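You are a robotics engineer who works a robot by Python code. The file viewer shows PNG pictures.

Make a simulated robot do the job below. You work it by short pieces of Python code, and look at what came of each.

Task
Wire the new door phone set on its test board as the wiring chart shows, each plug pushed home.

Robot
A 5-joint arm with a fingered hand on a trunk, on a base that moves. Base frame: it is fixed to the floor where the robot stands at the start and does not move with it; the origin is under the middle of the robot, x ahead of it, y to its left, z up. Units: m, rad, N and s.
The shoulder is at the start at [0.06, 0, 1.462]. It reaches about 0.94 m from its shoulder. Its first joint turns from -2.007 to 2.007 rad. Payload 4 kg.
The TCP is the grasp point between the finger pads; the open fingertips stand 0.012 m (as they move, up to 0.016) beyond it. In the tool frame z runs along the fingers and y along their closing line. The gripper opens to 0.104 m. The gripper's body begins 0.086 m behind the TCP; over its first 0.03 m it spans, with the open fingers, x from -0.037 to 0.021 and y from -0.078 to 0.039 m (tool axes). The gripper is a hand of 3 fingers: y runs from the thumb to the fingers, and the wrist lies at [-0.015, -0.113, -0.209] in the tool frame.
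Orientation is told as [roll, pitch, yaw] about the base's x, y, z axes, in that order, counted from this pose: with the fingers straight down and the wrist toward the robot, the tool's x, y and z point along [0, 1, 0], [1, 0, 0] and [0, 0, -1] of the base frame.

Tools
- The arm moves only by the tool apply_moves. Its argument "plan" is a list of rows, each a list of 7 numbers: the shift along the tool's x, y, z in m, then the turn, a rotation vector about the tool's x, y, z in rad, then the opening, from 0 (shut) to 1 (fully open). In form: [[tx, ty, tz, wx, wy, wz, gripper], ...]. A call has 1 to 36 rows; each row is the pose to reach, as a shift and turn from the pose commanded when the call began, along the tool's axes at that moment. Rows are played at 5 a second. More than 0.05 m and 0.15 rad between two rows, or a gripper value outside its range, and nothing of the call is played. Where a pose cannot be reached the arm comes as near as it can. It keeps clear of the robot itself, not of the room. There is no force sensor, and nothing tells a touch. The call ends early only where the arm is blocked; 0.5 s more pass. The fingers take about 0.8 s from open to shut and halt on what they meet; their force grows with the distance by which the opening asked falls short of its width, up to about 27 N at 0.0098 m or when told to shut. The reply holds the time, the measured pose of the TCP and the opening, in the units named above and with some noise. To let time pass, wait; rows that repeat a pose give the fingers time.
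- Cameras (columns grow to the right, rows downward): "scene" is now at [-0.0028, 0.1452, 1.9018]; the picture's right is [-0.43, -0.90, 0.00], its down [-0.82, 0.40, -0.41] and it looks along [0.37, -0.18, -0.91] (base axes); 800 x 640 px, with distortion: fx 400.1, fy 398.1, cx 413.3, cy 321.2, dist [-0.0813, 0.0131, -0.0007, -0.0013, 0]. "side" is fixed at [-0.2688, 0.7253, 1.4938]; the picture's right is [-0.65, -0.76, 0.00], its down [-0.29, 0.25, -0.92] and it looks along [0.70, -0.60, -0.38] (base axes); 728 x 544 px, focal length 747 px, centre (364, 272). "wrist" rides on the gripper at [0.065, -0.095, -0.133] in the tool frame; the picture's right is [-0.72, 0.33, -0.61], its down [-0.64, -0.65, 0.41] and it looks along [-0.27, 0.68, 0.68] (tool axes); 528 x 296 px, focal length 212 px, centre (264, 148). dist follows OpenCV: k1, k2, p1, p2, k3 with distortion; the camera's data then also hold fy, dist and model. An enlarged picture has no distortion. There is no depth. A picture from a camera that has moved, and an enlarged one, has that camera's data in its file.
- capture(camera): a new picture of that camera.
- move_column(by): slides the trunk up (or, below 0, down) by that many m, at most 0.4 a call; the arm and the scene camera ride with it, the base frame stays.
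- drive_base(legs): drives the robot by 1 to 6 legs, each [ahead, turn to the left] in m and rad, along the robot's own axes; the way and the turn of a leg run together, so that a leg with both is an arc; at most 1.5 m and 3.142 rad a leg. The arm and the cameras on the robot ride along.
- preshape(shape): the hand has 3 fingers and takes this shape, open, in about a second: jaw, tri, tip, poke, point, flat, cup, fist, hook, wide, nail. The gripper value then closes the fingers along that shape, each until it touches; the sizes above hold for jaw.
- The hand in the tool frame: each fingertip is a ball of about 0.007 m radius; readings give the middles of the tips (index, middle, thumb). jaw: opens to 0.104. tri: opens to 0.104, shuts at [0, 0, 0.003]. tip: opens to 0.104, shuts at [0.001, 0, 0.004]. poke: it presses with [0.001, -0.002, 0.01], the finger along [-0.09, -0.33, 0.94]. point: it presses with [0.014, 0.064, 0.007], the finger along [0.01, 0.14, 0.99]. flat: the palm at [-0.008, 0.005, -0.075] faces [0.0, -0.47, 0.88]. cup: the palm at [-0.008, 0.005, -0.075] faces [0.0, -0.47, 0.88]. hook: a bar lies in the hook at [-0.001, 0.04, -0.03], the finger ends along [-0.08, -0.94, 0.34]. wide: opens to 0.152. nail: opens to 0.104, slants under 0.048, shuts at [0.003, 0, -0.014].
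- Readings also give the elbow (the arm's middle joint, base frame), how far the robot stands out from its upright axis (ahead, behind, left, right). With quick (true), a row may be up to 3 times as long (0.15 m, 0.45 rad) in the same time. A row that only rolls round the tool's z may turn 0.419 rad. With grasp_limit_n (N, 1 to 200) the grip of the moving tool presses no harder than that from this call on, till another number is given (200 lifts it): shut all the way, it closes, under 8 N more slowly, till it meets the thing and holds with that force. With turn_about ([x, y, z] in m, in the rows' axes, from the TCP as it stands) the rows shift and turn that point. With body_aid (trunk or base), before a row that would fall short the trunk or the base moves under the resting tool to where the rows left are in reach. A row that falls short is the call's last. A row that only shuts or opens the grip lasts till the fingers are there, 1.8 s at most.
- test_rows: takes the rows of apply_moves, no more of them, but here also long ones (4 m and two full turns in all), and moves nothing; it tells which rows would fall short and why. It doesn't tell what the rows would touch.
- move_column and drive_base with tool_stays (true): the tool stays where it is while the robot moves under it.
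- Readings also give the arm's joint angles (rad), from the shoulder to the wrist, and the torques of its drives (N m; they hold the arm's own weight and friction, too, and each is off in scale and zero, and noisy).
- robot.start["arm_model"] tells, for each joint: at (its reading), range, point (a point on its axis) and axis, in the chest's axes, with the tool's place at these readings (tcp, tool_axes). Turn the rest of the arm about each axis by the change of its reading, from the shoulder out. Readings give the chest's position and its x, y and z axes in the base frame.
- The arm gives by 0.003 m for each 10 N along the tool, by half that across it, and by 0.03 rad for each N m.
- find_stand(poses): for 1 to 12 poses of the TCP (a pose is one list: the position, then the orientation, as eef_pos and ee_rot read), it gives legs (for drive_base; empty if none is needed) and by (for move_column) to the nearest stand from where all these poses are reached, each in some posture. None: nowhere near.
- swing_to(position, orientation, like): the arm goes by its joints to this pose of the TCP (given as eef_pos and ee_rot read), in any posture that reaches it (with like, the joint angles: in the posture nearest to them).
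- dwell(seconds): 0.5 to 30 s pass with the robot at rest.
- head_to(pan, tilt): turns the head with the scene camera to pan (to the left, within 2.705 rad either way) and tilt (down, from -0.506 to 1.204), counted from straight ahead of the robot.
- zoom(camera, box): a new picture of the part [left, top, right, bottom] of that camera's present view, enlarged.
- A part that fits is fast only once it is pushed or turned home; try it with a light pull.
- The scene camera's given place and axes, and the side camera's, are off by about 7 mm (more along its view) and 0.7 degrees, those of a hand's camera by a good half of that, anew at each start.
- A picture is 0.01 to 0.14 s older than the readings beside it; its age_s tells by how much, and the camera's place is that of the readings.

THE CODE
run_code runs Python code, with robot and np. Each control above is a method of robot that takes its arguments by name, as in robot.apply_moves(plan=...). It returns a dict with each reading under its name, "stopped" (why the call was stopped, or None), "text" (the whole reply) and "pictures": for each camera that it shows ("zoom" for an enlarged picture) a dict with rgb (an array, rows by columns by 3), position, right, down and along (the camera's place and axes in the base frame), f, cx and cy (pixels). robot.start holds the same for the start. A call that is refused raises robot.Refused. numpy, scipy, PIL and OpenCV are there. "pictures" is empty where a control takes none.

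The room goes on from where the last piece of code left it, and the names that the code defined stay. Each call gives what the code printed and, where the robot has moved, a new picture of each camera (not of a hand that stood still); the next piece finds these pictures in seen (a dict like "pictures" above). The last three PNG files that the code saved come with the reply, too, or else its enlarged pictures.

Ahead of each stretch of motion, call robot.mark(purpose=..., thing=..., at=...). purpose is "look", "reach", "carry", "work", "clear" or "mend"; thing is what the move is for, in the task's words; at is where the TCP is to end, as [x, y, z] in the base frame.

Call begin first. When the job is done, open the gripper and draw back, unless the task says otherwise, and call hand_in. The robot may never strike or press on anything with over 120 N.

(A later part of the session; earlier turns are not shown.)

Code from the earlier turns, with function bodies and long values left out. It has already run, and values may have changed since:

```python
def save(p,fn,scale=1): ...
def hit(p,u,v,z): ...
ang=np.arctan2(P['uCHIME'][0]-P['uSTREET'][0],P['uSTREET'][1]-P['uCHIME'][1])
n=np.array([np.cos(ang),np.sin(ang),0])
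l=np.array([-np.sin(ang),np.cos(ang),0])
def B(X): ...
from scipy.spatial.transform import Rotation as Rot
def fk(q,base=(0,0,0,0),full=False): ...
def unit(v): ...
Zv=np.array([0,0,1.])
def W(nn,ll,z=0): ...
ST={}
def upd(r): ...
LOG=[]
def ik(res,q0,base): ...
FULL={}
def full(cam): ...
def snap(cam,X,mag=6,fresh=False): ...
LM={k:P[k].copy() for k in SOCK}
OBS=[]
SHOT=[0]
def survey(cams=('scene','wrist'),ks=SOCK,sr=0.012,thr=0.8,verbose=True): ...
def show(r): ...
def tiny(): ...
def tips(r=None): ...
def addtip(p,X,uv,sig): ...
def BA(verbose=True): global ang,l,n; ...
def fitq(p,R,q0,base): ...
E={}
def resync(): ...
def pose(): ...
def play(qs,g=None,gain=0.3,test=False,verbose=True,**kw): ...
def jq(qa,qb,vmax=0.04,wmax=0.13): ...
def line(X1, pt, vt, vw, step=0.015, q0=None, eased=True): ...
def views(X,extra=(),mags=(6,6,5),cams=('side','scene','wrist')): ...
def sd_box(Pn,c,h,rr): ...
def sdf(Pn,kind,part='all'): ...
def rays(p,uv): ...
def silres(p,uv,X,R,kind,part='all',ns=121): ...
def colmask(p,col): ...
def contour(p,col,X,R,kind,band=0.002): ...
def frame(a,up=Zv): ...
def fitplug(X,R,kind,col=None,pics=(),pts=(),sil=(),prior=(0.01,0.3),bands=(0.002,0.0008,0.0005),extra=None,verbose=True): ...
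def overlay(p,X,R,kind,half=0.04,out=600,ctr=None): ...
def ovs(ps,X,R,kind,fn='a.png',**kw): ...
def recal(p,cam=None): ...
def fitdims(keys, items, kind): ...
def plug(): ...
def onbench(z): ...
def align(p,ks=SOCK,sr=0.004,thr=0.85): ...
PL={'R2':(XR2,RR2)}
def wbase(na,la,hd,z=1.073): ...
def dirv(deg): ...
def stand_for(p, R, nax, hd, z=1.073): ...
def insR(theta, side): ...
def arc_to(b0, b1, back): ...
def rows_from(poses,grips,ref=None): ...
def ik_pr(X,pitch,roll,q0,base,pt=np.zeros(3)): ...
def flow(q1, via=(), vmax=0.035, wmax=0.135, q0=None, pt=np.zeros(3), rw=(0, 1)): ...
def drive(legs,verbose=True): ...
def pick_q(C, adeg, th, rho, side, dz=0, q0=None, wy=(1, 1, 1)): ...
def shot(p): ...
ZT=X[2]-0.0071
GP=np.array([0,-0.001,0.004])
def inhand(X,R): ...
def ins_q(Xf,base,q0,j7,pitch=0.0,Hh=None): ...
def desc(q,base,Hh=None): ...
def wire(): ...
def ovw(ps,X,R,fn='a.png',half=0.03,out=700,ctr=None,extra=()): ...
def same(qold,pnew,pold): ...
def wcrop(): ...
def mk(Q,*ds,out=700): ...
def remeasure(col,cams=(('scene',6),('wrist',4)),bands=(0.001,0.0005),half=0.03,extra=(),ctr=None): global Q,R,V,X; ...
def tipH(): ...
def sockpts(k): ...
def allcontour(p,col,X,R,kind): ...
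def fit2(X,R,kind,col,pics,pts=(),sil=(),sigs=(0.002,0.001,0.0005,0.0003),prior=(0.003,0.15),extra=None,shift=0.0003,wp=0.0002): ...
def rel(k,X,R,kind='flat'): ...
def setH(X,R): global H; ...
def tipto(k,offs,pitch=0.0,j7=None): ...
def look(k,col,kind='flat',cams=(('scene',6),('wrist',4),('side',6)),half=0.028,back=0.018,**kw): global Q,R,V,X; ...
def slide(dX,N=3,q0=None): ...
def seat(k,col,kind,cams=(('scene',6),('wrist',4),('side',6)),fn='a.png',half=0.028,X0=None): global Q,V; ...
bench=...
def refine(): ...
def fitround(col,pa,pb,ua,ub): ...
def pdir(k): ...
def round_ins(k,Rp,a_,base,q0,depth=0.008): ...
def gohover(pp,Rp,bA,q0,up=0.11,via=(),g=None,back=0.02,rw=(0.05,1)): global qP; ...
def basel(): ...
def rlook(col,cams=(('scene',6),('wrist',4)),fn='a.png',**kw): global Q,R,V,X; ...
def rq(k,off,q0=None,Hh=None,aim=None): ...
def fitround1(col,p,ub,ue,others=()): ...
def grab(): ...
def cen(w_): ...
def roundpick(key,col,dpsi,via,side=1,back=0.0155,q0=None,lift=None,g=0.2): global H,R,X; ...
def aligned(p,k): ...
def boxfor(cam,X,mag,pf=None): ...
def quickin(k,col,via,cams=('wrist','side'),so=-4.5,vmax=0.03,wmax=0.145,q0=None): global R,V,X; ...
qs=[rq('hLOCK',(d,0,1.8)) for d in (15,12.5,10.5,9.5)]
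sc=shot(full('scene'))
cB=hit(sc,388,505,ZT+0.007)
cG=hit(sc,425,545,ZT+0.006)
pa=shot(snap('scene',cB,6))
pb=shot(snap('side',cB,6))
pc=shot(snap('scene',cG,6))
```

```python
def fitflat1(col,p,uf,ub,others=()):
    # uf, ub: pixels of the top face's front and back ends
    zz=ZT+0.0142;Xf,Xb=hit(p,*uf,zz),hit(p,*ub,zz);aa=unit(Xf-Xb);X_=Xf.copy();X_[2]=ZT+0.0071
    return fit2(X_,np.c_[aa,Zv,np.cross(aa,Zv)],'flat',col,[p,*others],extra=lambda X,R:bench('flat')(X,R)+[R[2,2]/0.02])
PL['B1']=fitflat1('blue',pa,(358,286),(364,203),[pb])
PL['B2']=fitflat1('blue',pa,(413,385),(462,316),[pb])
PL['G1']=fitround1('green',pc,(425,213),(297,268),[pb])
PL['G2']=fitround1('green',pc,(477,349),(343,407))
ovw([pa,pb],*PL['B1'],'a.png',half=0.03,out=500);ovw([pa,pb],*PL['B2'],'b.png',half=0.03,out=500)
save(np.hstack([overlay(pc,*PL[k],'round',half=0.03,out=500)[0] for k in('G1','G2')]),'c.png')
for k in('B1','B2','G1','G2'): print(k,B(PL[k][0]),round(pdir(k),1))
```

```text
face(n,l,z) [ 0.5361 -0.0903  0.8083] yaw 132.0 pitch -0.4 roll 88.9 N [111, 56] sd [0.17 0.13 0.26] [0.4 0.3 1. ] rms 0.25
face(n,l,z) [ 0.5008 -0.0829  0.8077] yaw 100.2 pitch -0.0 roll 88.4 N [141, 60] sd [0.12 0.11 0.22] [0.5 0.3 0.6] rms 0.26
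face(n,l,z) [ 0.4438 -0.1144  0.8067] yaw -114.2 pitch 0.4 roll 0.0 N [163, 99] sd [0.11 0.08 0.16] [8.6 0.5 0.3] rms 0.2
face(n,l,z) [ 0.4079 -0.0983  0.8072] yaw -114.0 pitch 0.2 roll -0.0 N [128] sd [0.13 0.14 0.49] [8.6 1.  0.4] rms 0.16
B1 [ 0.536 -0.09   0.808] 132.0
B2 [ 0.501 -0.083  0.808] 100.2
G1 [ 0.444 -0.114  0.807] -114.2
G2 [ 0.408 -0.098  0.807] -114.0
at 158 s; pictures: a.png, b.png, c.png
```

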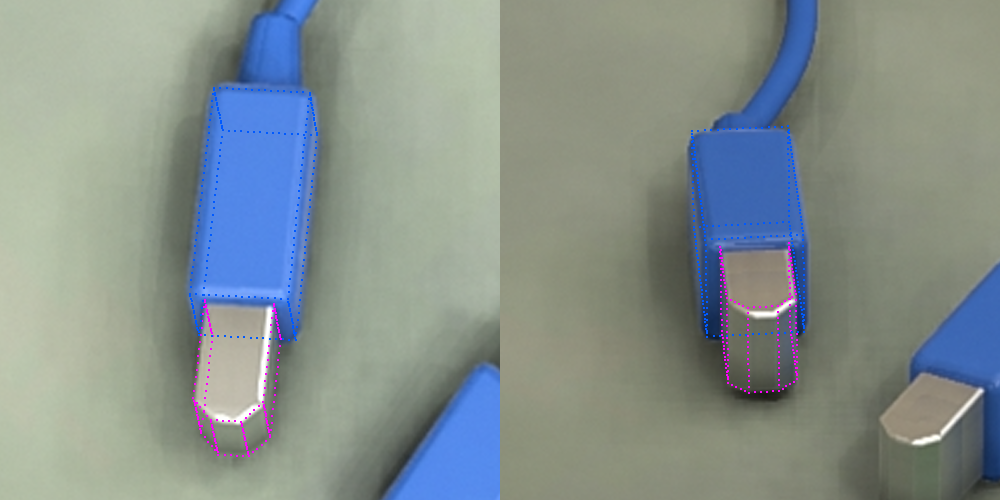

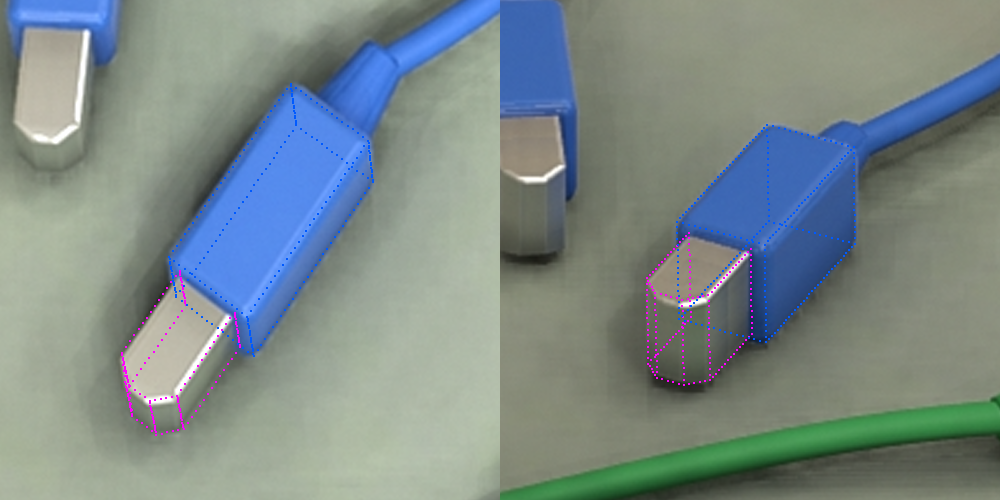

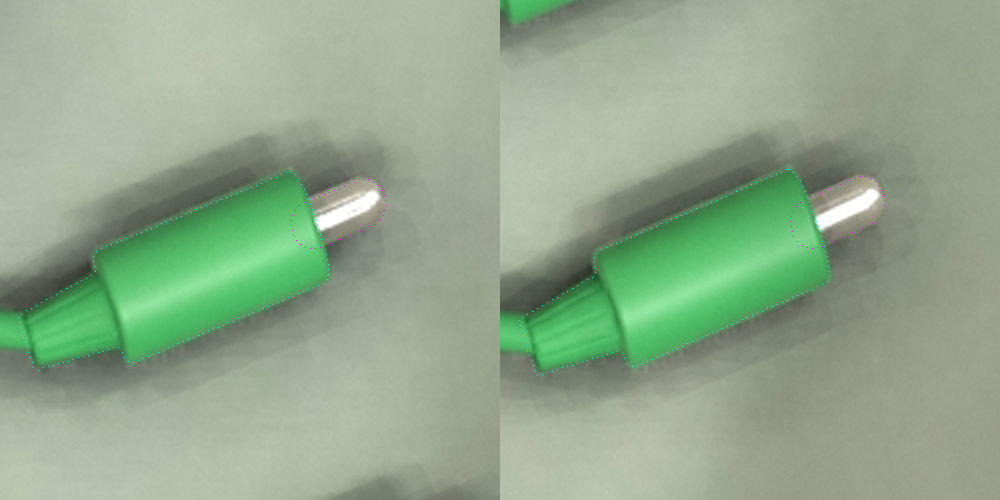

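```python
pz=shot(snap('side',W(0.64,-0.3,ZT),6));save(pz,'a.png',1.5)
print(ST['r']['stands out'],ST['r']['text'])
```

```text
[0.305, 0.286, 0.777, 0.326] t: 157.9
eef_pos: [0.8628, -0.0281, 0.8567]
ee_rot: [0.936, 0.7, -1.401]
width: 0.0036
shape: tip
fingertips: [[0.0011, 0.0058, 0.0036], [-0.009, -0.004, -0.0527], [0.0041, -0.0055, 0.0018]]
joint angles: [-1.312, 1.023, 0.0, 1.255, 0.0, 0.141, 1.941]
joint torques: [-2.34, -19.7, 1.04, -4.22, -0.03, -0.17, -0.27]
elbow: [0.3928, -0.0237, 1.219]
joints allow a turn about the tool's z of: [0.0, 0.0]
trunk travel left (down, up): [-0.585, 0.405]
robot x, y, heading: [0.0725, 0.0572, -1.377]
stands out: [0.305, 0.286, 0.777, 0.326]
chest position: [0.0728, 0.0575, 1.0726]
chest axes: [[0.1886, -0.982, -0.0002], [0.982, 0.1886, -0.0001], [0.0001, -0.0002, 1.0]]
head pan, tilt: [0.801, 0.799]
at 158 s; pictures: a.png
```

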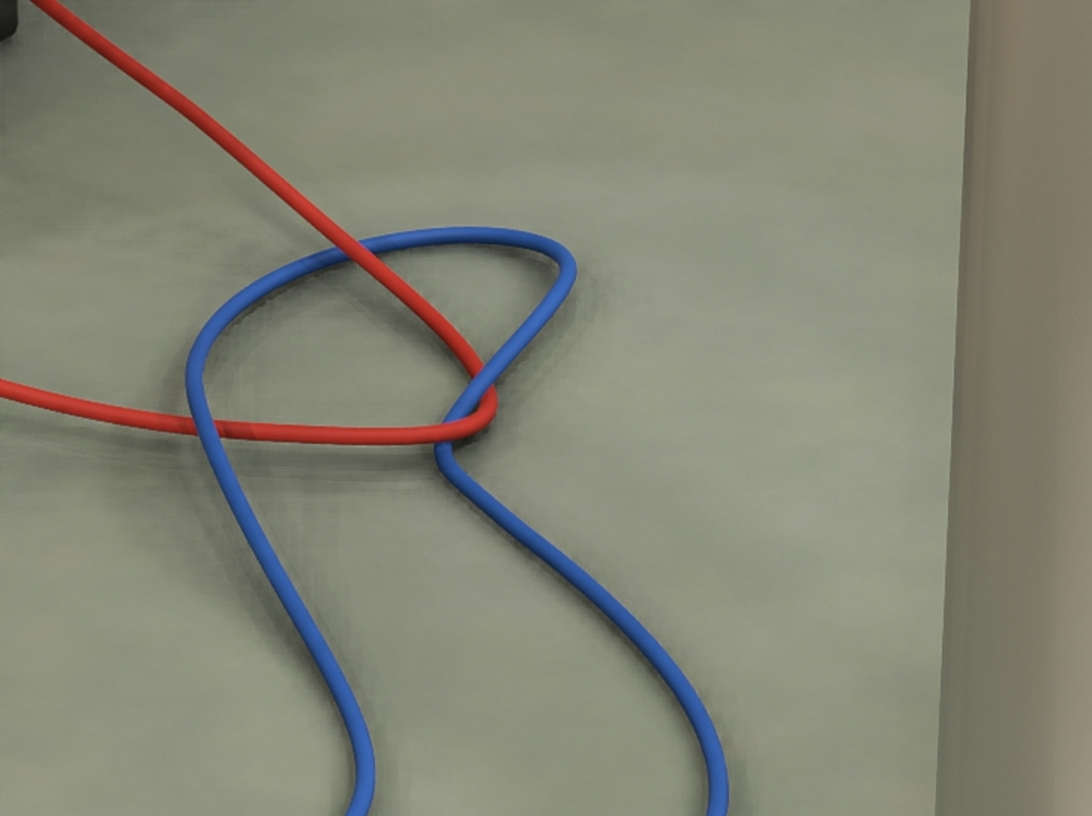

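```python
def trace(p,pts,z,s=1): return np.array([hit(p,u/s,v/s,(z[i] if hasattr(z,'__len__') else z)) for i,(u,v) in enumerate(pts)])
z_=ZT+0.003
a1=trace(pb,[(312,192),(330,155),(322,105),(290,45),(262,0)],z_)
mid=trace(pz,[(365,780),(345,700),(290,600),(235,500),(205,425),(194,375),(215,325),(280,278),(350,252),(420,236),(490,234),(550,245),(570,270),(550,310),(490,375),(450,420),(441,450),(460,485),(540,550),(620,615),(685,690),(718,770)],[z_,z_,z_+.003,z_+.008,z_+.012,z_+.01,z_+.006,z_+.003,z_,z_,z_,z_,z_,z_,z_+.004,z_+.003,z_,z_,z_,z_,z_,z_],1.5)
a2=trace(pb,[(565,160),(545,205),(500,238),(455,258)],z_)
bl=np.vstack([a1[:1],mid,a2[1:]]);print(np.array([B(x) for x in bl]));print('blue',np.linalg.norm(np.diff(bl,axis=0),axis=1).sum())
rd=trace(pz,[(35,0),(190,110),(350,248),(450,335),(490,400),(470,425),(400,436),(210,428),(0,385)],[ZT+.035,ZT+.025,ZT+.014,ZT+.006,ZT+.003,ZT+.006,ZT+.006,ZT+.008,ZT+.018],1.5)
rd=np.vstack([LM['uLOCK']-0.036*n,rd,LM['hLOCK']-0.036*n]);print(np.array([B(x) for x in rd]));print('red',np.linalg.norm(np.diff(rd,axis=0),axis=1).sum())
gr=trace(sc,[(408,536),(370,541),(330,553),(290,567),(250,583),(225,597),(216,615),(224,631),(245,633),(275,621),(310,600),(350,577),(385,562),(417,558)],z_);print(np.array([B(x) for x in gr]));print('green',np.linalg.norm(np.diff(gr,axis=0),axis=1).sum())
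```

```text
[[ 0.563 -0.126  0.804]
 [ 0.574 -0.148  0.804]
 [ 0.596 -0.17   0.804]
 [ 0.627 -0.191  0.807]
 [ 0.657 -0.21   0.812]
 [ 0.678 -0.227  0.816]
 [ 0.697 -0.246  0.814]
 [ 0.713 -0.274  0.81 ]
 [ 0.72  -0.305  0.807]
 [ 0.719 -0.33   0.804]
 [ 0.711 -0.347  0.804]
 [ 0.699 -0.358  0.804]
 [ 0.685 -0.362  0.804]
 [ 0.674 -0.354  0.804]
 [ 0.666 -0.335  0.804]
 [ 0.653 -0.295  0.808]
 [ 0.648 -0.275  0.807]
 [ 0.645 -0.267  0.804]
 [ 0.632 -0.257  0.804]
 [ 0.602 -0.245  0.804]
 [ 0.572 -0.233  0.804]
 [ 0.544 -0.216  0.804]
 [ 0.521 -0.195  0.804]
 [ 0.506 -0.162  0.804]
 [ 0.506 -0.14   0.804]
 [ 0.51  -0.123  0.804]]
blue 0.6487940795942676
[[ 0.823 -0.331  0.85 ]
 [ 0.82  -0.339  0.836]
 [ 0.766 -0.331  0.826]
 [ 0.707 -0.315  0.815]
 [ 0.672 -0.307  0.807]
 [ 0.65  -0.292  0.804]
 [ 0.643 -0.276  0.807]
 [ 0.652 -0.262  0.807]
 [ 0.684 -0.237  0.809]
 [ 0.721 -0.209  0.819]
 [ 0.824 -0.19   0.85 ]]
red 0.4285560017365506
[[ 0.459 -0.085  0.804]
 [ 0.498 -0.034  0.804]
 [ 0.53   0.026  0.804]
 [ 0.558  0.087  0.804]
 [ 0.582  0.147  0.804]
 [ 0.591  0.187  0.804]
 [ 0.579  0.21   0.804]
 [ 0.551  0.211  0.804]
 [ 0.528  0.189  0.804]
 [ 0.51   0.147  0.804]
 [ 0.497  0.091  0.804]
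 [ 0.479  0.025  0.804]
 [ 0.457 -0.03   0.804]
 [ 0.424 -0.071  0.804]]
green 0.6736000991217386
at 158 s; pictures: none, as the robot has not moved
```

```python
last=None
for r_ in LOG:
    so=r_.get('stands out');b=r_.get('robot x, y, heading')
    if so is None: continue
    key=tuple(np.round(b,2))
    if key!=last: print(r_['t'],so,'axis',B(np.r_[b[:2],0])[:2],round(np.degrees(b[2]-ang),1),'J1',r_['joint angles'][0],'chest z',r_['chest position'][2])
    last=key
print(robot.start.get('stands out'))
```

```text
0.0 [0.428, 0.286, 0.326, 0.326] axis [-0.001 -0.001] -11.4 J1 0.571 chest z 1.462
25.7 [0.772, 0.286, 0.326, 0.326] axis [-0.001  0.002] -18.1 J1 -0.04 chest z 1.0731
35.9 [0.552, 0.286, 0.552, 0.326] axis [0.096 0.221] -103.5 J1 -0.867 chest z 1.0723
40.1 [0.552, 0.286, 0.552, 0.326] axis [0.107 0.283] -97.2 J1 -0.867 chest z 1.0727
58.7 [0.41, 0.286, 0.641, 0.326] axis [0.108 0.283] -96.6 J1 -1.107 chest z 1.0727
76.5 [0.596, 0.286, 0.622, 0.326] axis [0.086 0.187] -90.2 J1 -0.883 chest z 1.0723
78.0 [0.597, 0.286, 0.622, 0.326] axis [0.082 0.374] -90.2 J1 -0.883 chest z 1.0721
87.4 [0.468, 0.286, 0.631, 0.326] axis [0.083 0.479] -90.1 J1 -1.033 chest z 1.0732
108.4 [0.564, 0.286, 0.522, 0.326] axis [0.084 0.264] -90.3 J1 -0.777 chest z 1.0724
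111.4 [0.579, 0.286, 0.535, 0.326] axis [0.084 0.264] -90.3 J1 -0.768 chest z 1.0723
121.3 [0.32, 0.286, 0.616, 0.326] axis [0.082 0.042] -90.1 J1 -1.201 chest z 1.0728
[0.428, 0.286, 0.326, 0.326]
at 158 s; pictures: none, as the robot has not moved
```

```python
def gripq(C,th,rho,side,base,q0):
    # pinch at C with slant th and roll rho; the yaw follows from the stand
    def res(p,R):
        yv=R[:,1];aa=unit(np.r_[np.cross(yv,Zv)[:2],0])*(-side)
        return np.r_[p+R@GP-C,0.1*(np.arctan2(R[:,2]@aa,-R[2,2]/np.sqrt(1-yv[2]**2))-np.radians(th)),0.1*(-yv[2]-np.sin(np.radians(rho)))]
    q,e=ik(res,q0,base);p,R=fk(q,base);aa=unit(np.r_[np.cross(R[:,1],Zv)[:2],0])*(-side)
    return q,e,np.degrees(np.arctan2(aa@l,aa@n))
X,R=PL['B2'];C=X-0.015*R[:,0];C[2]=ZT+0.0083
for na,la,hd,zz in((0.083,-0.18,-45,1.073),(0.083,-0.2,-45,1.073),(0.083,-0.2,-45,1.15),(0.083,-0.22,-30,1.073)):
    bA=wbase(na,la,hd,zz);print(na,la,hd,zz)
    q=np.array([-1.1,0.4,2.0,0.6,1.0])
    for th,rho in((0,0),(10,0),(20,0),(40,-2),(57,-5)):
        q,e,d_=gripq(C,th,rho,1,bA,q);J=fk(q,bA,True)[2];print('  ',th,q.round(2),round(e,4),'dir',round(d_,1),'wrist',B(J[3]),'elbow',B(J[2]))
    p_,R_=fk(q,bA);a_=dirv(d_);Hh=dict(p=R_.T@(C+0.015*a_-p_-[0,0,0.0012]),R=R_.T@np.c_[a_,Zv,np.cross(a_,Zv)])
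    qI,e=ins_q(LM['uSTREET']+0.012*n,bA,np.array([-1.3,1.0,1.0,0.3,3.0]),3.0,0,Hh);print('   ins',round(e,4),desc(qI,bA,Hh))
```

```text
0.083 -0.18 -45 1.073
   0 [-1.07  0.45  2.5  -0.45  0.  ] 0.0 dir 106.1 wrist [ 0.4   -0.143  1.023] elbow [ 0.298 -0.173  1.363]
   10 [-1.04  0.46  2.53 -0.51  0.29] 0.0 dir 91.6 wrist [ 0.392 -0.153  1.017] elbow [ 0.303 -0.176  1.361]
   20 [-1.02  0.49  2.57 -0.62  0.54] 0.001 dir 79.3 wrist [ 0.379 -0.161  1.006] elbow [ 0.312 -0.177  1.355]
   40 [-1.01  0.57  2.57 -0.76  0.87] 0.0229 dir 65.0 wrist [ 0.374 -0.166  0.985] elbow [ 0.334 -0.175  1.339]
   57 [-1.    1.11  2.57 -1.83  1.15] 0.0156 dir 54.8 wrist [ 0.294 -0.185  0.867] elbow [ 0.438 -0.154  1.192]
   ins 0.0 {'yaw': 11.9, 'pitch': 0.0, 'roll': -1.9, 'reach': 0.678, 'q': array([-1.376,  1.37 ,  0.697,  0.2  ,  3.   ])}
0.083 -0.2 -45 1.073
   0 [-1.11  0.45  2.48 -0.44  0.  ] 0.0 dir 108.8 wrist [ 0.402 -0.148  1.023] elbow [ 0.298 -0.184  1.362]
   10 [-1.09  0.46  2.51 -0.49  0.29] 0.0 dir 94.4 wrist [ 0.395 -0.158  1.017] elbow [ 0.302 -0.187  1.36 ]
   20 [-1.07  0.5   2.55 -0.63  0.54] 0.0 dir 81.9 wrist [ 0.38  -0.168  1.004] elbow [ 0.312 -0.188  1.354]
   40 [-1.06  0.59  2.57 -0.82  0.88] 0.0187 dir 67.3 wrist [ 0.368 -0.175  0.979] elbow [ 0.337 -0.183  1.334]
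   57 [-1.05  1.07  2.57 -1.77  1.15] 0.0129 dir 57.9 wrist [ 0.3   -0.195  0.874] elbow [ 0.43  -0.16   1.204]
   ins 0.0 {'yaw': 11.7, 'pitch': 0.0, 'roll': -1.1, 'reach': 0.688, 'q': array([-1.393,  1.442,  0.549,  0.279,  3.   ])}
0.083 -0.2 -45 1.15
   0 [-1.11  0.73  2.41 -0.65  0.  ] 0.0 dir 108.8 wrist [ 0.402 -0.148  1.023] elbow [ 0.367 -0.16   1.377]
   10 [-1.09  0.75  2.43 -0.7   0.29] 0.0 dir 94.4 wrist [ 0.395 -0.158  1.017] elbow [ 0.373 -0.165  1.372]
   20 [-1.07  0.8   2.46 -0.84  0.54] 0.0 dir 81.9 wrist [ 0.38  -0.168  1.004] elbow [ 0.383 -0.167  1.361]
   40 [-1.05  0.99  2.5  -1.29  0.92] 0.0 dir 65.8 wrist [ 0.335 -0.185  0.959] elbow [ 0.419 -0.162  1.305]
   57 [-1.05  1.24  2.44 -1.72  1.13] 0.0 dir 58.7 wrist [ 0.303 -0.195  0.902] elbow [ 0.447 -0.156  1.226]
   ins 0.0002 {'yaw': 6.8, 'pitch': 0.1, 'roll': 2.3, 'reach': 0.698, 'q': array([-1.39 ,  1.712,  0.22 ,  0.348,  3.   ])}
0.083 -0.22 -30 1.073
   0 [-0.88  0.45  2.5  -0.45  0.  ] 0.0 dir 110.3 wrist [ 0.403 -0.151  1.023] elbow [ 0.304 -0.188  1.363]
   10 [-0.85  0.46  2.52 -0.51  0.29] 0.0 dir 95.8 wrist [ 0.397 -0.161  1.017] elbow [ 0.309 -0.191  1.361]
   20 [-0.83  0.49  2.57 -0.63  0.54] 0.0007 dir 83.4 wrist [ 0.383 -0.171  1.005] elbow [ 0.318 -0.191  1.355]
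   40 [-0.82  0.57  2.57 -0.76  0.87] 0.0225 dir 69.1 wrist [ 0.378 -0.176  0.985] elbow [ 0.34  -0.187  1.339]
   57 [-0.81  1.1   2.57 -1.83  1.15] 0.0154 dir 59.1 wrist [ 0.301 -0.2    0.867] elbow [ 0.441 -0.159  1.193]
   ins 0.0 {'yaw': 13.6, 'pitch': 0.0, 'roll': -1.9, 'reach': 0.685, 'q': array([-1.145,  1.417,  0.602,  0.249,  3.   ])}
at 158 s; pictures: none, as the robot has not moved
```

```python
for na,la,hd,zz in((0.083,-0.17,-45,1.153),(0.09,-0.17,-42,1.17),(0.083,-0.19,-45,1.16)):
    bA=wbase(na,la,hd,zz);print(na,la,hd,zz)
    q=np.array([-1.1,0.7,2.3,-0.6,0.1])
    for th,rho in((4,0),(20,0),(35,-2),(45,-2),(54,-3)):
        q,e,d_=gripq(C,th,rho,1,bA,q);J=fk(q,bA,True)[2];print('  ',th,q.round(2),round(e,4),'dir',round(d_,1),'wrist',B(J[3]),'elbow',B(J[2]))
    for rho in(0,-3,-5):
        q,e,d_=gripq(C,54,rho,1,bA,q)
        p_,R_=fk(q,bA);a_=dirv(d_);Hh=dict(p=R_.T@(C+0.015*a_-p_-[0,0,0.0012]),R=R_.T@np.c_[a_,Zv,np.cross(a_,Zv)])
        bI=wbase(na,la,hd,1.06)
        qI,e=ins_q(LM['uSTREET']+0.012*n,bI,np.array([-1.3,1.0,1.0,0.3,3.0]),3.0,0,Hh);print('   ins rho',rho,round(e,4),desc(qI,bI,Hh))
```

```text
0.083 -0.17 -45 1.153
   4 [-1.03  0.75  2.44 -0.69  0.12] 0.0 dir 98.8 wrist [ 0.397 -0.144  1.021] elbow [ 0.376 -0.15   1.377]
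   20 [-1.    0.81  2.48 -0.87  0.54] 0.0 dir 77.7 wrist [ 0.375 -0.159  1.004] elbow [ 0.39  -0.156  1.361]
   35 [-0.98  0.95  2.52 -1.22  0.83] 0.0 dir 65.0 wrist [ 0.339 -0.17   0.971] elbow [ 0.418 -0.154  1.319]
   45 [-0.98  1.08  2.51 -1.44  1.  ] 0.0 dir 58.7 wrist [ 0.319 -0.175  0.945] elbow [ 0.436 -0.152  1.281]
   54 [-0.98  1.2   2.48 -1.66  1.12] 0.0 dir 55.0 wrist [ 0.302 -0.178  0.916] elbow [ 0.45 -0.15  1.24]
   ins rho 0 0.0 {'yaw': 2.2, 'pitch': 0.0, 'roll': 7.5, 'reach': 0.666, 'q': array([-1.363,  1.277,  0.822,  0.191,  3.   ])}
   ins rho -3 0.0 {'yaw': 2.2, 'pitch': 0.0, 'roll': 4.5, 'reach': 0.666, 'q': array([-1.363,  1.277,  0.822,  0.191,  3.   ])}
   ins rho -5 0.0 {'yaw': 2.2, 'pitch': 0.0, 'roll': 2.5, 'reach': 0.666, 'q': array([-1.363,  1.277,  0.822,  0.191,  3.   ])}
0.09 -0.17 -42 1.17
   4 [-0.98  0.81  2.44 -0.76  0.12] 0.0 dir 98.8 wrist [ 0.397 -0.144  1.021] elbow [ 0.398 -0.144  1.377]
   20 [-0.94  0.87  2.48 -0.94  0.54] 0.0 dir 77.7 wrist [ 0.375 -0.159  1.004] elbow [ 0.413 -0.151  1.359]
   35 [-0.93  1.03  2.51 -1.28  0.83] 0.0 dir 64.9 wrist [ 0.339 -0.17   0.971] elbow [ 0.439 -0.15   1.313]
   45 [-0.92  1.15  2.49 -1.5   1.  ] 0.0 dir 58.7 wrist [ 0.319 -0.174  0.945] elbow [ 0.454 -0.149  1.275]
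   54 [-0.92  1.28  2.45 -1.7   1.12] 0.0 dir 54.9 wrist [ 0.302 -0.178  0.916] elbow [ 0.464 -0.147  1.232]
   ins rho 0 0.0 {'yaw': 2.4, 'pitch': 0.0, 'roll': 7.5, 'reach': 0.657, 'q': array([-1.314,  1.237,  0.902,  0.15 ,  3.   ])}
   ins rho -3 0.0 {'yaw': 2.4, 'pitch': 0.0, 'roll': 4.5, 'reach': 0.657, 'q': array([-1.314,  1.237,  0.902,  0.15 ,  3.   ])}
   ins rho -5 0.0 {'yaw': 2.4, 'pitch': 0.0, 'roll': 2.5, 'reach': 0.657, 'q': array([-1.314,  1.237,  0.902,  0.15 ,  3.   ])}
0.083 -0.19 -45 1.16
   4 [-1.08  0.77  2.41 -0.69  0.12] 0.0 dir 101.6 wrist [ 0.399 -0.15   1.021] elbow [ 0.378 -0.156  1.377]
   20 [-1.05  0.83  2.45 -0.87  0.54] 0.0 dir 80.5 wrist [ 0.378 -0.165  1.004] elbow [ 0.392 -0.161  1.361]
   35 [-1.03  0.98  2.49 -1.21  0.83] 0.0 dir 67.8 wrist [ 0.343 -0.178  0.971] elbow [ 0.418 -0.159  1.319]
   45 [-1.03  1.09  2.48 -1.43  1.  ] 0.0 dir 61.6 wrist [ 0.323 -0.184  0.945] elbow [ 0.435 -0.156  1.283]
   54 [-1.03  1.22  2.45 -1.64  1.12] 0.0 dir 57.8 wrist [ 0.307 -0.188  0.916] elbow [ 0.447 -0.154  1.242]
   ins rho 0 0.0 {'yaw': 3.3, 'pitch': 0.0, 'roll': 7.5, 'reach': 0.677, 'q': array([-1.382,  1.332,  0.709,  0.248,  3.   ])}
   ins rho -3 0.0 {'yaw': 3.3, 'pitch': 0.0, 'roll': 4.5, 'reach': 0.677, 'q': array([-1.382,  1.332,  0.709,  0.248,  3.   ])}
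   ins rho -5 0.0 {'yaw': 3.3, 'pitch': 0.0, 'roll': 2.5, 'reach': 0.677, 'q': array([-1.382,  1.332,  0.709,  0.248,  3.   ])}
at 158 s; pictures: none, as the robot has not moved
```

```python
bA=wbase(0.09,-0.17,-42,1.163)
qHov,e,d_=gripq(C+[0,0,0.17],4,0,1,bA,np.array([-1.0,0.5,2.3,-0.3,0.12]));print(qHov,e,d_,B(fk(qHov,E['base'])[0]))
pp_,RR_=pose()
qW=slide(-0.05*RR_[:,2]+np.array([0,0,0.004]),4)
qF=flow(qHov,[W(0.72,-0.225,0.95),W(0.5,-0.2,0.95)],q0=qW[-2],vmax=0.04,wmax=0.138,rw=(0.1,1))
qs=[E['q']]+qW[:-1]+qF[1:]
print(len(qs),play(qs,0.24,test=True))
print([B(fk(q,E['base'])[0]) for q in qs])
```

```text
[-0.9787  0.1355  2.5574 -0.2005  0.1157] 3.458688978645804e-10 98.78101083063648 [ 0.412 -0.22   0.893]
18 every row is in reach
fingertips at the last pose, as now bent (base frame): [[0.453, -0.135, 0.89], [0.438, -0.143, 0.942], [0.442, -0.128, 0.891]]
[array([ 0.841, -0.194,  0.855]), array([ 0.833, -0.198,  0.86 ]), array([ 0.821, -0.203,  0.868]), array([ 0.809, -0.209,  0.876]), array([ 0.769, -0.213,  0.901]), array([ 0.744, -0.214,  0.911]), array([ 0.716, -0.215,  0.92 ]), array([ 0.686, -0.214,  0.926]), array([ 0.655, -0.214,  0.931]), array([ 0.623, -0.213,  0.933]), array([ 0.59 , -0.213,  0.934]), array([ 0.558, -0.212,  0.933]), array([ 0.527, -0.212,  0.929]), array([ 0.496, -0.212,  0.924]), array([ 0.468, -0.213,  0.917]), array([ 0.442, -0.215,  0.908]), array([ 0.42 , -0.218,  0.898]), array([ 0.412, -0.22 ,  0.893])]
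at 158 s; pictures: scene, wrist, side
```

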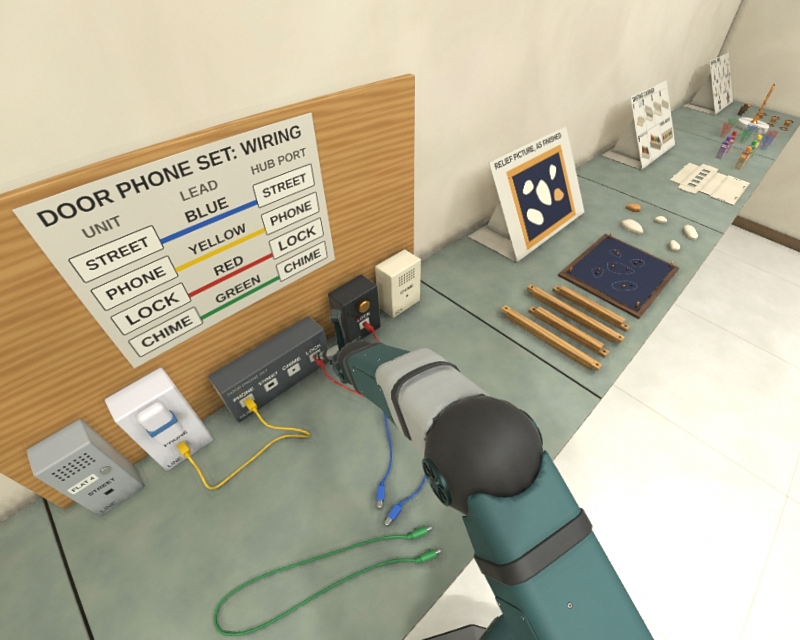

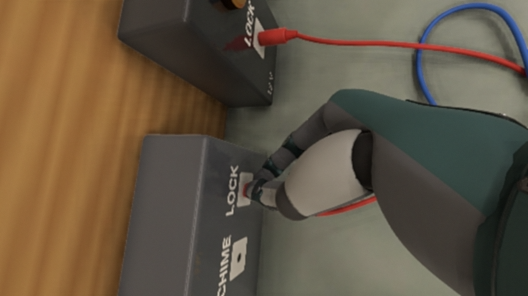

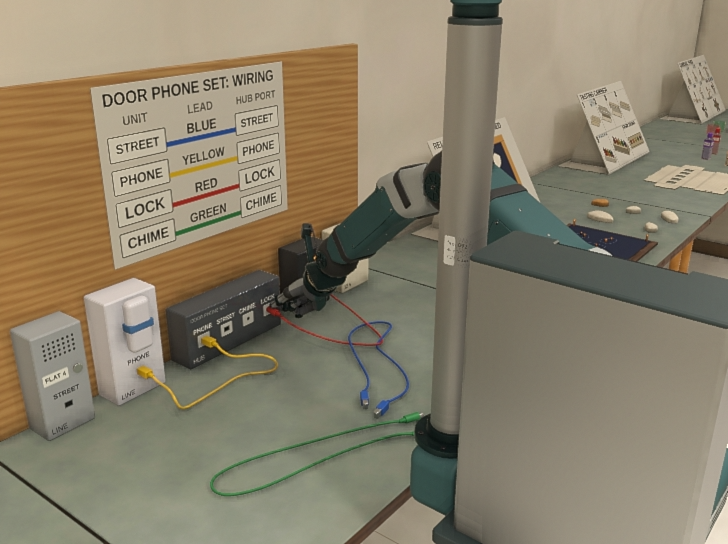

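```python
qF=flow(qHov,[pp_-0.13*RR_[:,2],W(0.6,-0.215,0.96)],vmax=0.04,wmax=0.138,rw=(0.15,1))
qs=[E['q']]+qF
print([B(fk(q,E['base'])[0]) for q in qs[:6]])
robot.mark(purpose='clear',thing='red plug in the hub LOCK port',at=[float(x) for x in fk(qHov,E['base'])[0]])
r=play(qs,0.24,gain=0.3)
robot.mark(purpose='reach',thing='near blue plug',at=[float(x) for x in C])
def column(by):
    r=upd(robot.move_column(by=by));E['base']=ST['base'].copy();FULL.clear();print('chest',r['chest position'],r['stopped']);return r
column(0.09)
r=drive([[0.195,0],[0.02,np.radians(48)]])
survey(('scene','wrist'),sr=0.008);BA(False)
```

```text
[array([ 0.841, -0.194,  0.855]), array([ 0.83 , -0.199,  0.861]), array([ 0.799, -0.209,  0.877]), array([ 0.774, -0.215,  0.888]), array([ 0.751, -0.218,  0.897]), array([ 0.726, -0.221,  0.905])]
t 162.5 pos(n,l,z) [ 0.4132 -0.2177  0.892 ] err mm [ 0.8  2.2 -1.1] rot [-0.     0.001  0.002] w 0.0266 tq [ 0.93 -8.11 -4.22 -0.49 -0.04] chest [0.0728, 0.0578, 1.0726]
chest [0.0729, 0.0587, 1.1623] None
t 167.9 base(n,l) 0.09076251540140112 -0.1694937338016082 hd -44.018842011766374 stopped None [0.308, 0.286, 0.371, 0.326] [] w 0.0266
scene uSTREET:0.97(-0.7,2.2) uPHONE:0.56(-0.2,2.1) hPHONE:0.69(-0.1,2.1) hSTREET:0.97(0.2,1.9) hCHIME:0.97(0.3,1.9) hLOCK:0.84(0.4,1.9) uLOCK:0.87(0.8,1.9) uCHIME:0.97(1.1,1.7)
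wrist uPHONE:0.60(-0.6,-0.1) hPHONE:0.70(-0.6,0.0) hSTREET:0.97(-0.5,0.1) hCHIME:0.97(-0.5,0.1) hLOCK:0.31(9.2,0.5) uLOCK:0.14(10.0,-10.0) uCHIME:0.22(-10.0,7.8)
at 168 s; pictures: scene, wrist, side, 1167_zoom.png, 1168_zoom.png, 1169_zoom.png
```

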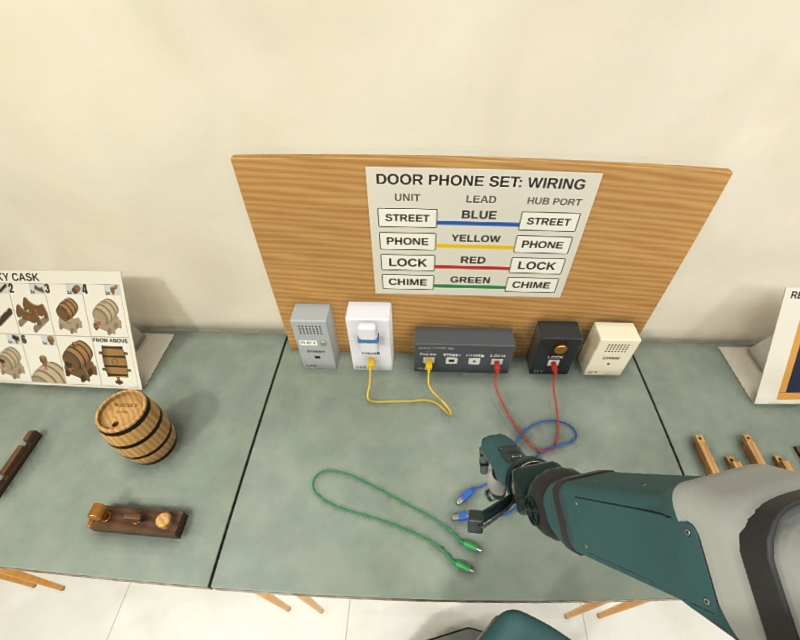

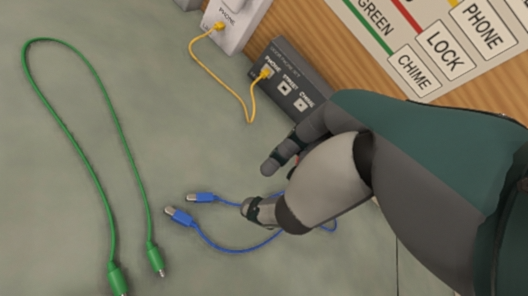

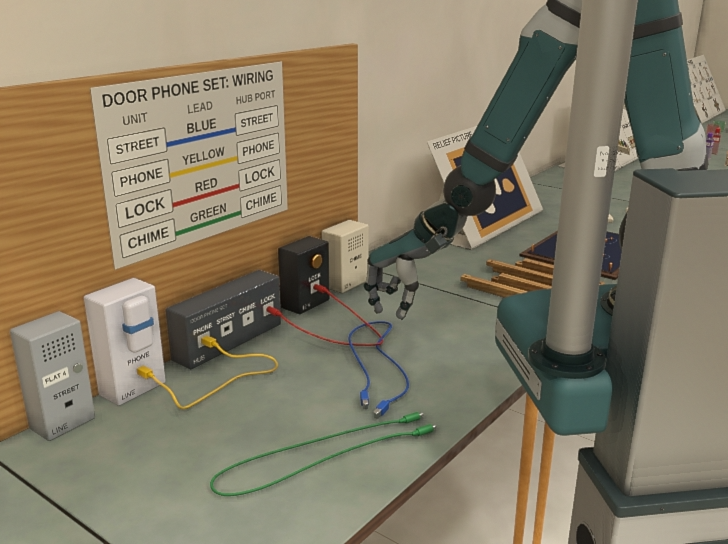

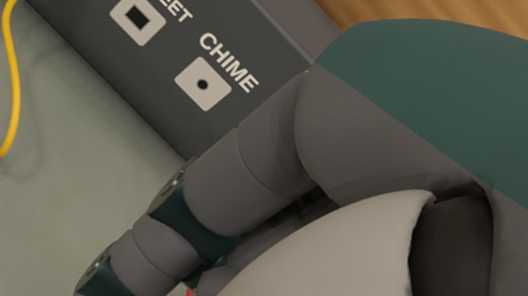

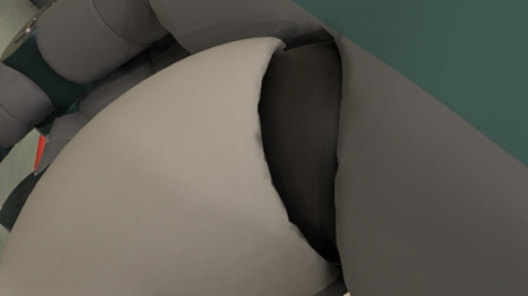

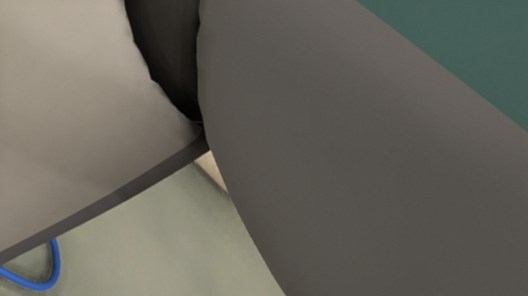

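```python
OBS[:]=[o for o in OBS if not(o['k'] in('hLOCK','uLOCK') and o['shot'][1]>=SHOT[0]-3 and o['shot'][1]>0)]
FREE=['uSTREET','hSTREET','hCHIME','uCHIME']
survey.__defaults__=(('scene','wrist'),FREE,0.012,0.8,True)
BA(False);print({k:B(v).tolist() for k,v in LM.items()})
X,R=PL['B2']
V={c:shot(snap(c,X-0.005*R[:,0],m,True)) for c,m in(('scene',6),('wrist',4),('side',6))}
X,R=fit2(X,R,'flat','blue',list(V.values()),extra=bench('flat'));PL['B2']=(X,R)
ovw(list(V.values()),X,R,'a.png',half=0.035,out=600)
C=X-0.015*R[:,0];C[2]=ZT+0.0083
q=E['q'];piv=[]
for th,rho,sh in((3,0,0),(6,0,0.05),(11,0,0.2),(16,0,0.4),(22,0,0.6),(28,0,0.8),(34,-1,1),(40,-2,1),(45,-3,1),(50,-4,1),(53,-5,1),(54,-5,1)):
    q,e,d_=gripq(C+sh*W(-0.005,0,0),th,rho,1,E['base'],q);piv.append(q);print(th,q.round(2),round(e,4),round(d_,1))
qs=flow(piv[0],[C+[0,0,0.06]],pt=GP,vmax=0.03)
print(play(qs+piv,0.24,test=True))
```

```text
{'uSTREET': [0.86, 0.255, 0.85], 'uPHONE': [0.86, 0.12, 0.85], 'hPHONE': [0.86, -0.021, 0.85], 'hSTREET': [0.86, -0.078, 0.85], 'hCHIME': [0.86, -0.134, 0.85], 'hLOCK': [0.86, -0.19, 0.85], 'uLOCK': [0.86, -0.331, 0.85], 'uCHIME': [0.86, -0.471, 0.85], 'R2ball': [0.624, -0.32, 0.806], 'R1ball': [0.618, -0.281, 0.807], 'R2end': [0.583, -0.326, 0.806], 'R1end': [0.577, -0.288, 0.806]}
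face(n,l,z) [ 0.5011 -0.0829  0.8075] yaw 99.8 pitch -0.3 roll 87.9 N [116, 108, 58] sd [0.11 0.09 0.22] [0.5 0.3 0.6] rms 0.32
3 [-1.02  0.78  2.45 -0.73  0.09] 0.0 100.4
6 [-1.01  0.78  2.45 -0.75  0.17] 0.0 96.0
11 [-1.    0.8   2.47 -0.8   0.31] 0.0 89.0
16 [-0.99  0.82  2.48 -0.86  0.44] 0.0 82.6
22 [-0.98  0.86  2.5  -0.96  0.59] 0.0 75.7
28 [-0.97  0.91  2.52 -1.08  0.72] 0.0 69.8
34 [-0.97  0.98  2.53 -1.23  0.83] 0.0 65.4
40 [-0.97  1.06  2.53 -1.39  0.92] 0.0 61.8
45 [-0.96  1.14  2.51 -1.52  0.99] 0.0 59.4
50 [-0.96  1.21  2.49 -1.65  1.05] 0.0 57.3
53 [-0.96  1.26  2.47 -1.73  1.07] 0.0 56.3
54 [-0.96  1.28  2.47 -1.75  1.09] 0.0 55.9
would fall short: row 12, 13, 14, 15, 16, 17, 18, 19, 20 (row 12: the arm would meet the robot's body; short by 0.001 m and 0.087 rad; the last pose is in reach with the trunk moved by 0.1 m; with body_aid the robot looks for a place from which the rows are in reach)
fingertips at the last pose, as now bent (base frame): [[0.527, -0.009, 0.811], [0.484, -0.042, 0.832], [0.489, 0.006, 0.808]]
at 168 s; pictures: scene, wrist, side, a.png
```

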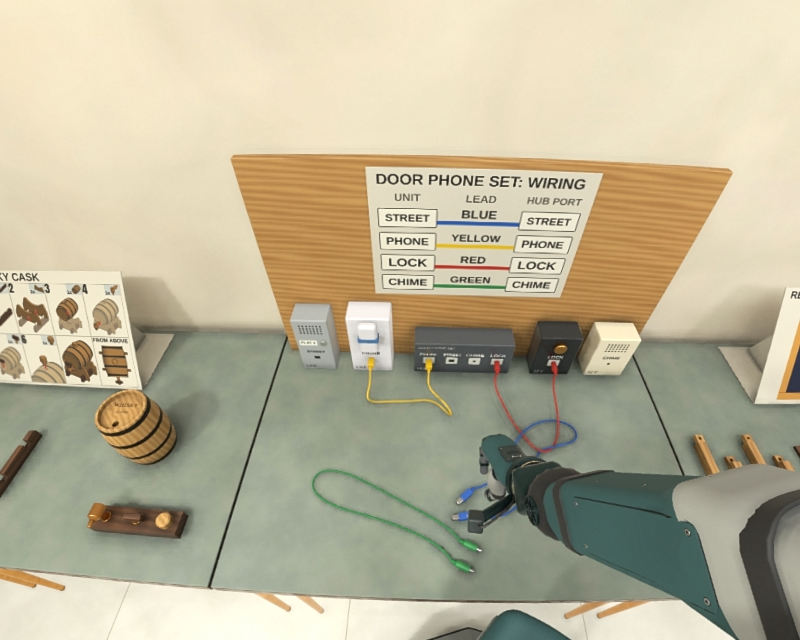

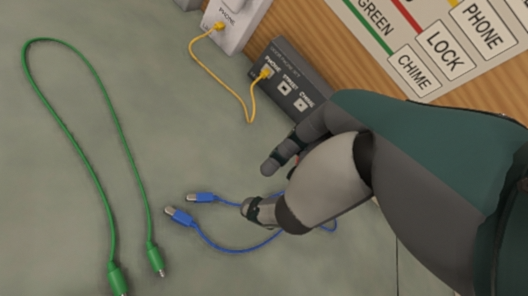

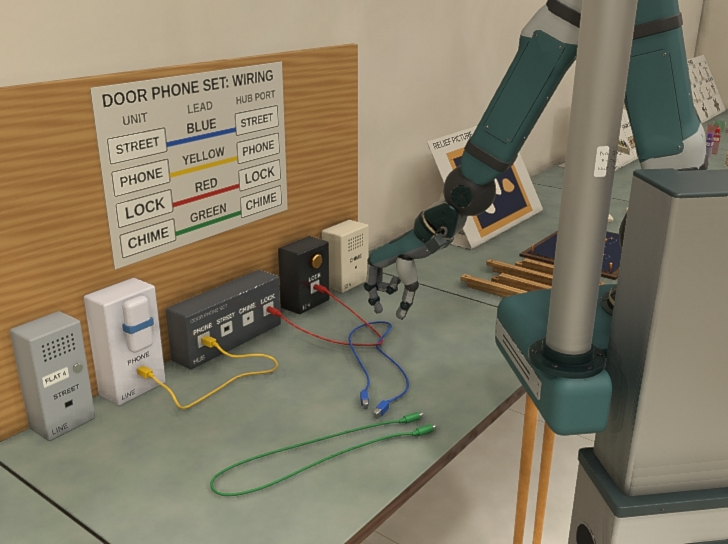

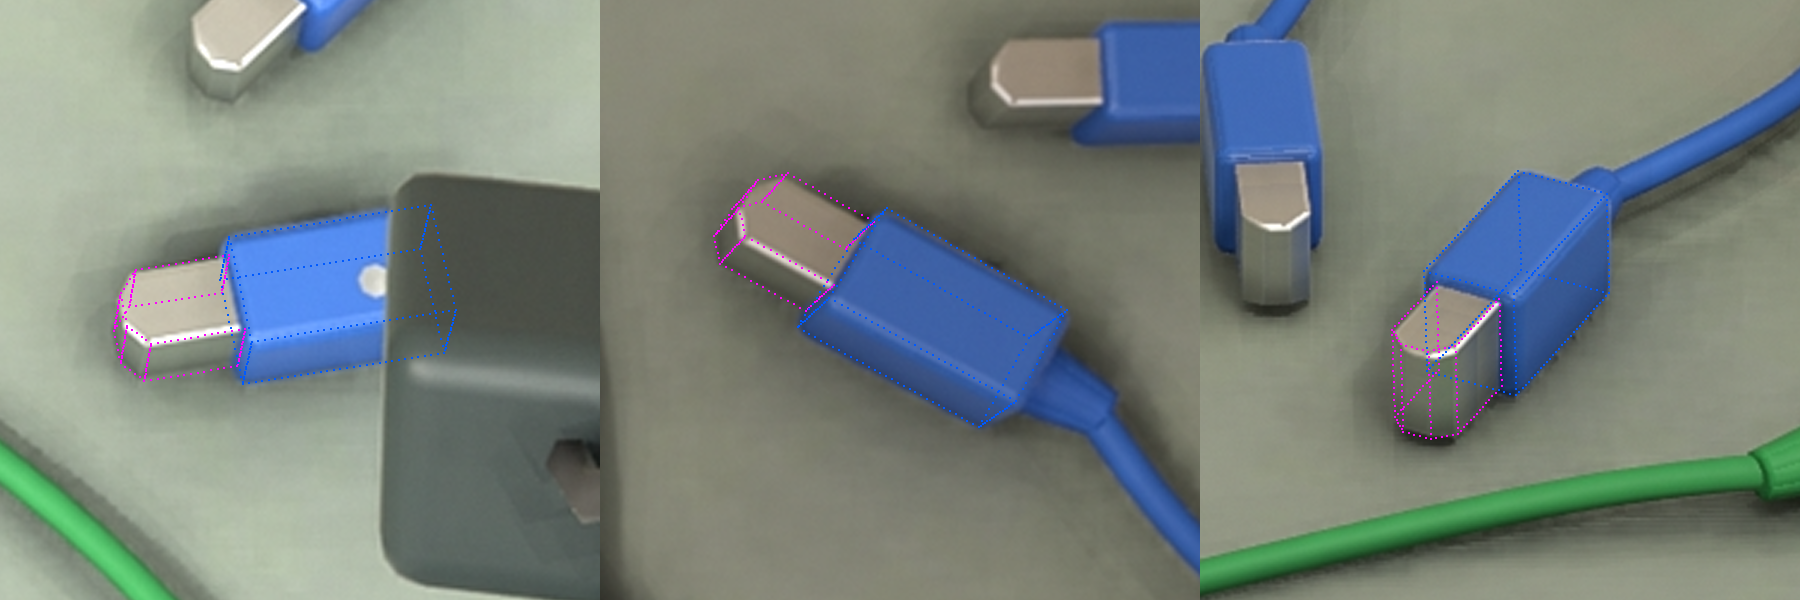

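```python
def pivpath(C,base,q,spec,shift):
    out=[]
    for th,rho,sh in spec:
        q,e,d_=gripq(C+sh*shift,th,rho,1,base,q);assert e<1e-4,(th,e);out.append(q)
    return out
spec=((3,0,0),(6,0,0.05),(10.5,0,0.2),(15,0,0.4),(20,0,0.6),(25.5,0,0.8),(31,-1,1),(37,-2,1),(43,-3,1),(49,-4,1),(53,-5,1),(54,-5,1))
for up in(0.03,0.05,0.07,0.1,0.13):
    piv=pivpath(C-[0,0,up],E['base'],E['q'],spec,W(-0.004,0,0))
    rows=rows_from([fk(q,E['base']) for q in piv],0.24,pose())
    print(up,piv[0].round(2),piv[-1].round(2),robot.test_rows(plan=rows)['text'].split('\n')[0])
tiny()
```

```text
0.03 [-1.02  0.89  2.4  -0.79  0.09] [-0.96  1.37  2.39 -1.76  1.09] would fall short: row 4, 5, 6, 7, 8, 9, 10, 11, 12 (row 4: the arm would meet the robot's body; short by 0.001 m and 0.052 rad; the last pose is in reach with the trunk moved by 0.05 m; with body_aid the robot looks for a place from which the rows are in reach)
0.05 [-1.02  0.96  2.36 -0.83  0.09] [-0.96  1.43  2.33 -1.76  1.09] would fall short: row 5, 6, 7, 8, 9, 10, 11, 12 (row 5: the arm would meet the robot's body; short by 0.001 m and 0.087 rad; the last pose is in reach with the trunk moved by 0.05 m; with body_aid the robot looks for a place from which the rows are in reach)
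0.07 [-1.02  1.03  2.32 -0.86  0.09] [-0.96  1.49  2.27 -1.76  1.09] would fall short: row 6, 7, 8, 9, 10, 11, 12 (row 6: the arm would meet the robot's body; short by 0.001 m and 0.052 rad; another posture of the arm reaches the last pose; with body_aid the robot looks for a place from which the rows are in reach)
0.1 [-1.02  1.13  2.26 -0.89  0.09] [-0.96  1.57  2.18 -1.75  1.09] every row is in reach
0.13 [-1.02  1.22  2.19 -0.92  0.09] [-0.96  1.66  2.08 -1.74  1.09] every row is in reach
at 168 s; pictures: scene, wrist, side, t.png
```

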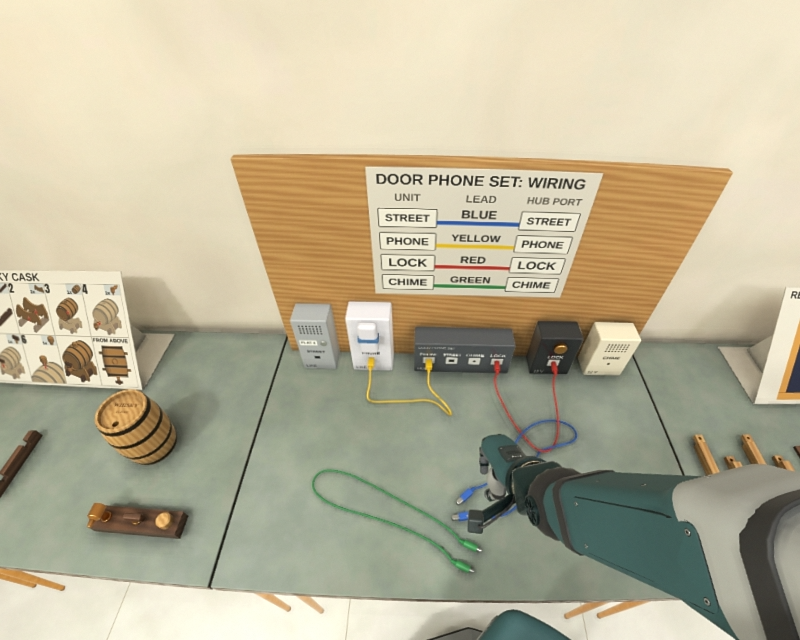

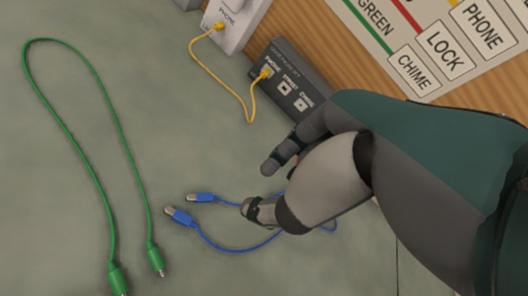

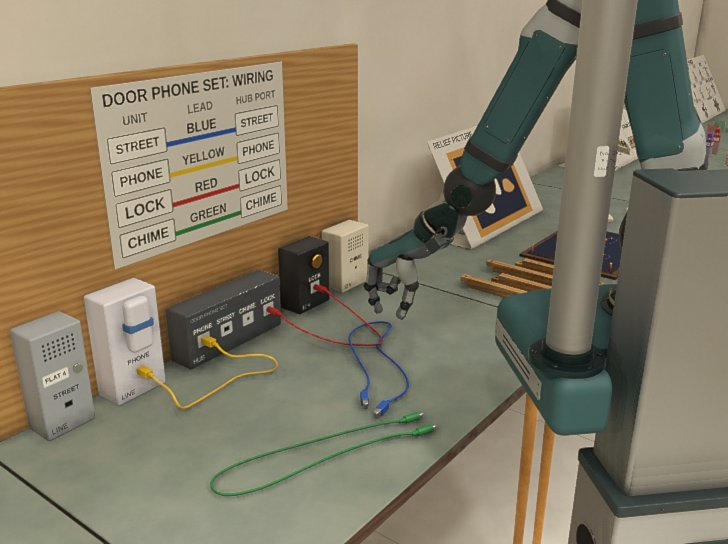

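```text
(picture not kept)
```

```python
def column_stay(by):
    pc_,Rc_=pose()
    r=upd(robot.move_column(by=by,tool_stays=True));E['base']=ST['base'].copy();FULL.clear()
    E['q'],e=fitq(pc_,Rc_,ST['q'],E['base']);dp=ST['p']-pose()[0]
    print('chest',r['chest position'],r['stopped'],'e',round(e,4),'err',(np.array([dp@n,dp@l,dp[2]])*1e3).round(1),Rot.from_matrix(ST['R']@pose()[1].T).as_rotvec().round(3));return r
r=column_stay(0.12)
assert abs(E['base'][3]-1.282)<0.01 and np.linalg.norm(ST['p']-pose()[0])<0.005
piv=pivpath(C,E['base'],E['q'],spec,W(-0.004,0,0))
qs=flow(piv[0],[C+[0,0,0.06]],pt=GP,vmax=0.03)
t=play(qs+piv,0.22,test=True);assert t.startswith('every'),t
r=play(qs,0.22,gain=0.3)
print(r['fingertips'],B(ST['p']+ST['R']@GP),B(C))
V={c:shot(snap(c,C,m,True)) for c,m in(('wrist',4),('side',6))}
X,R=fit2(*PL['B2'],'flat','blue',list(V.values()),extra=bench('flat'));inhand(X,R)
ovw(list(V.values()),X,R,'a.png',half=0.035,out=600)
```

```text
chest [0.12, -0.1491, 1.2803] None e 0.0001 err [-1.1 -0.7 -1.7] [-0.002  0.001 -0.001]
t 172.2 pos(n,l,z) [ 0.5042 -0.1011  0.813 ] err mm [-0.5 -3.4 -0.3] rot [-0.003 -0.001  0.   ] w 0.0189 tq [  0.38 -13.87  -0.01  -0.47  -0.09] chest [0.12, -0.1491, 1.2804]
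[[-0.0003, 0.0174, 0.0039], [-0.0091, -0.0041, -0.0471], [-0.0001, -0.0193, 0.0028]] [ 0.503 -0.101  0.809] [ 0.504 -0.098  0.809]
face(n,l,z) [ 0.5002 -0.0819  0.8082] yaw 99.7 pitch -0.5 roll 87.4 N [89, 54] sd [0.23 0.14 0.26] [1.3 0.6 0.6] rms 0.29
in hand face [ 0.0194 -0.0005  0.0058] theta 3.3 psi 0.6 roll 2.5 centre [ 0.0069 -0.0006  0.005 ]
at 172 s; pictures: scene, wrist, side, a.png
```

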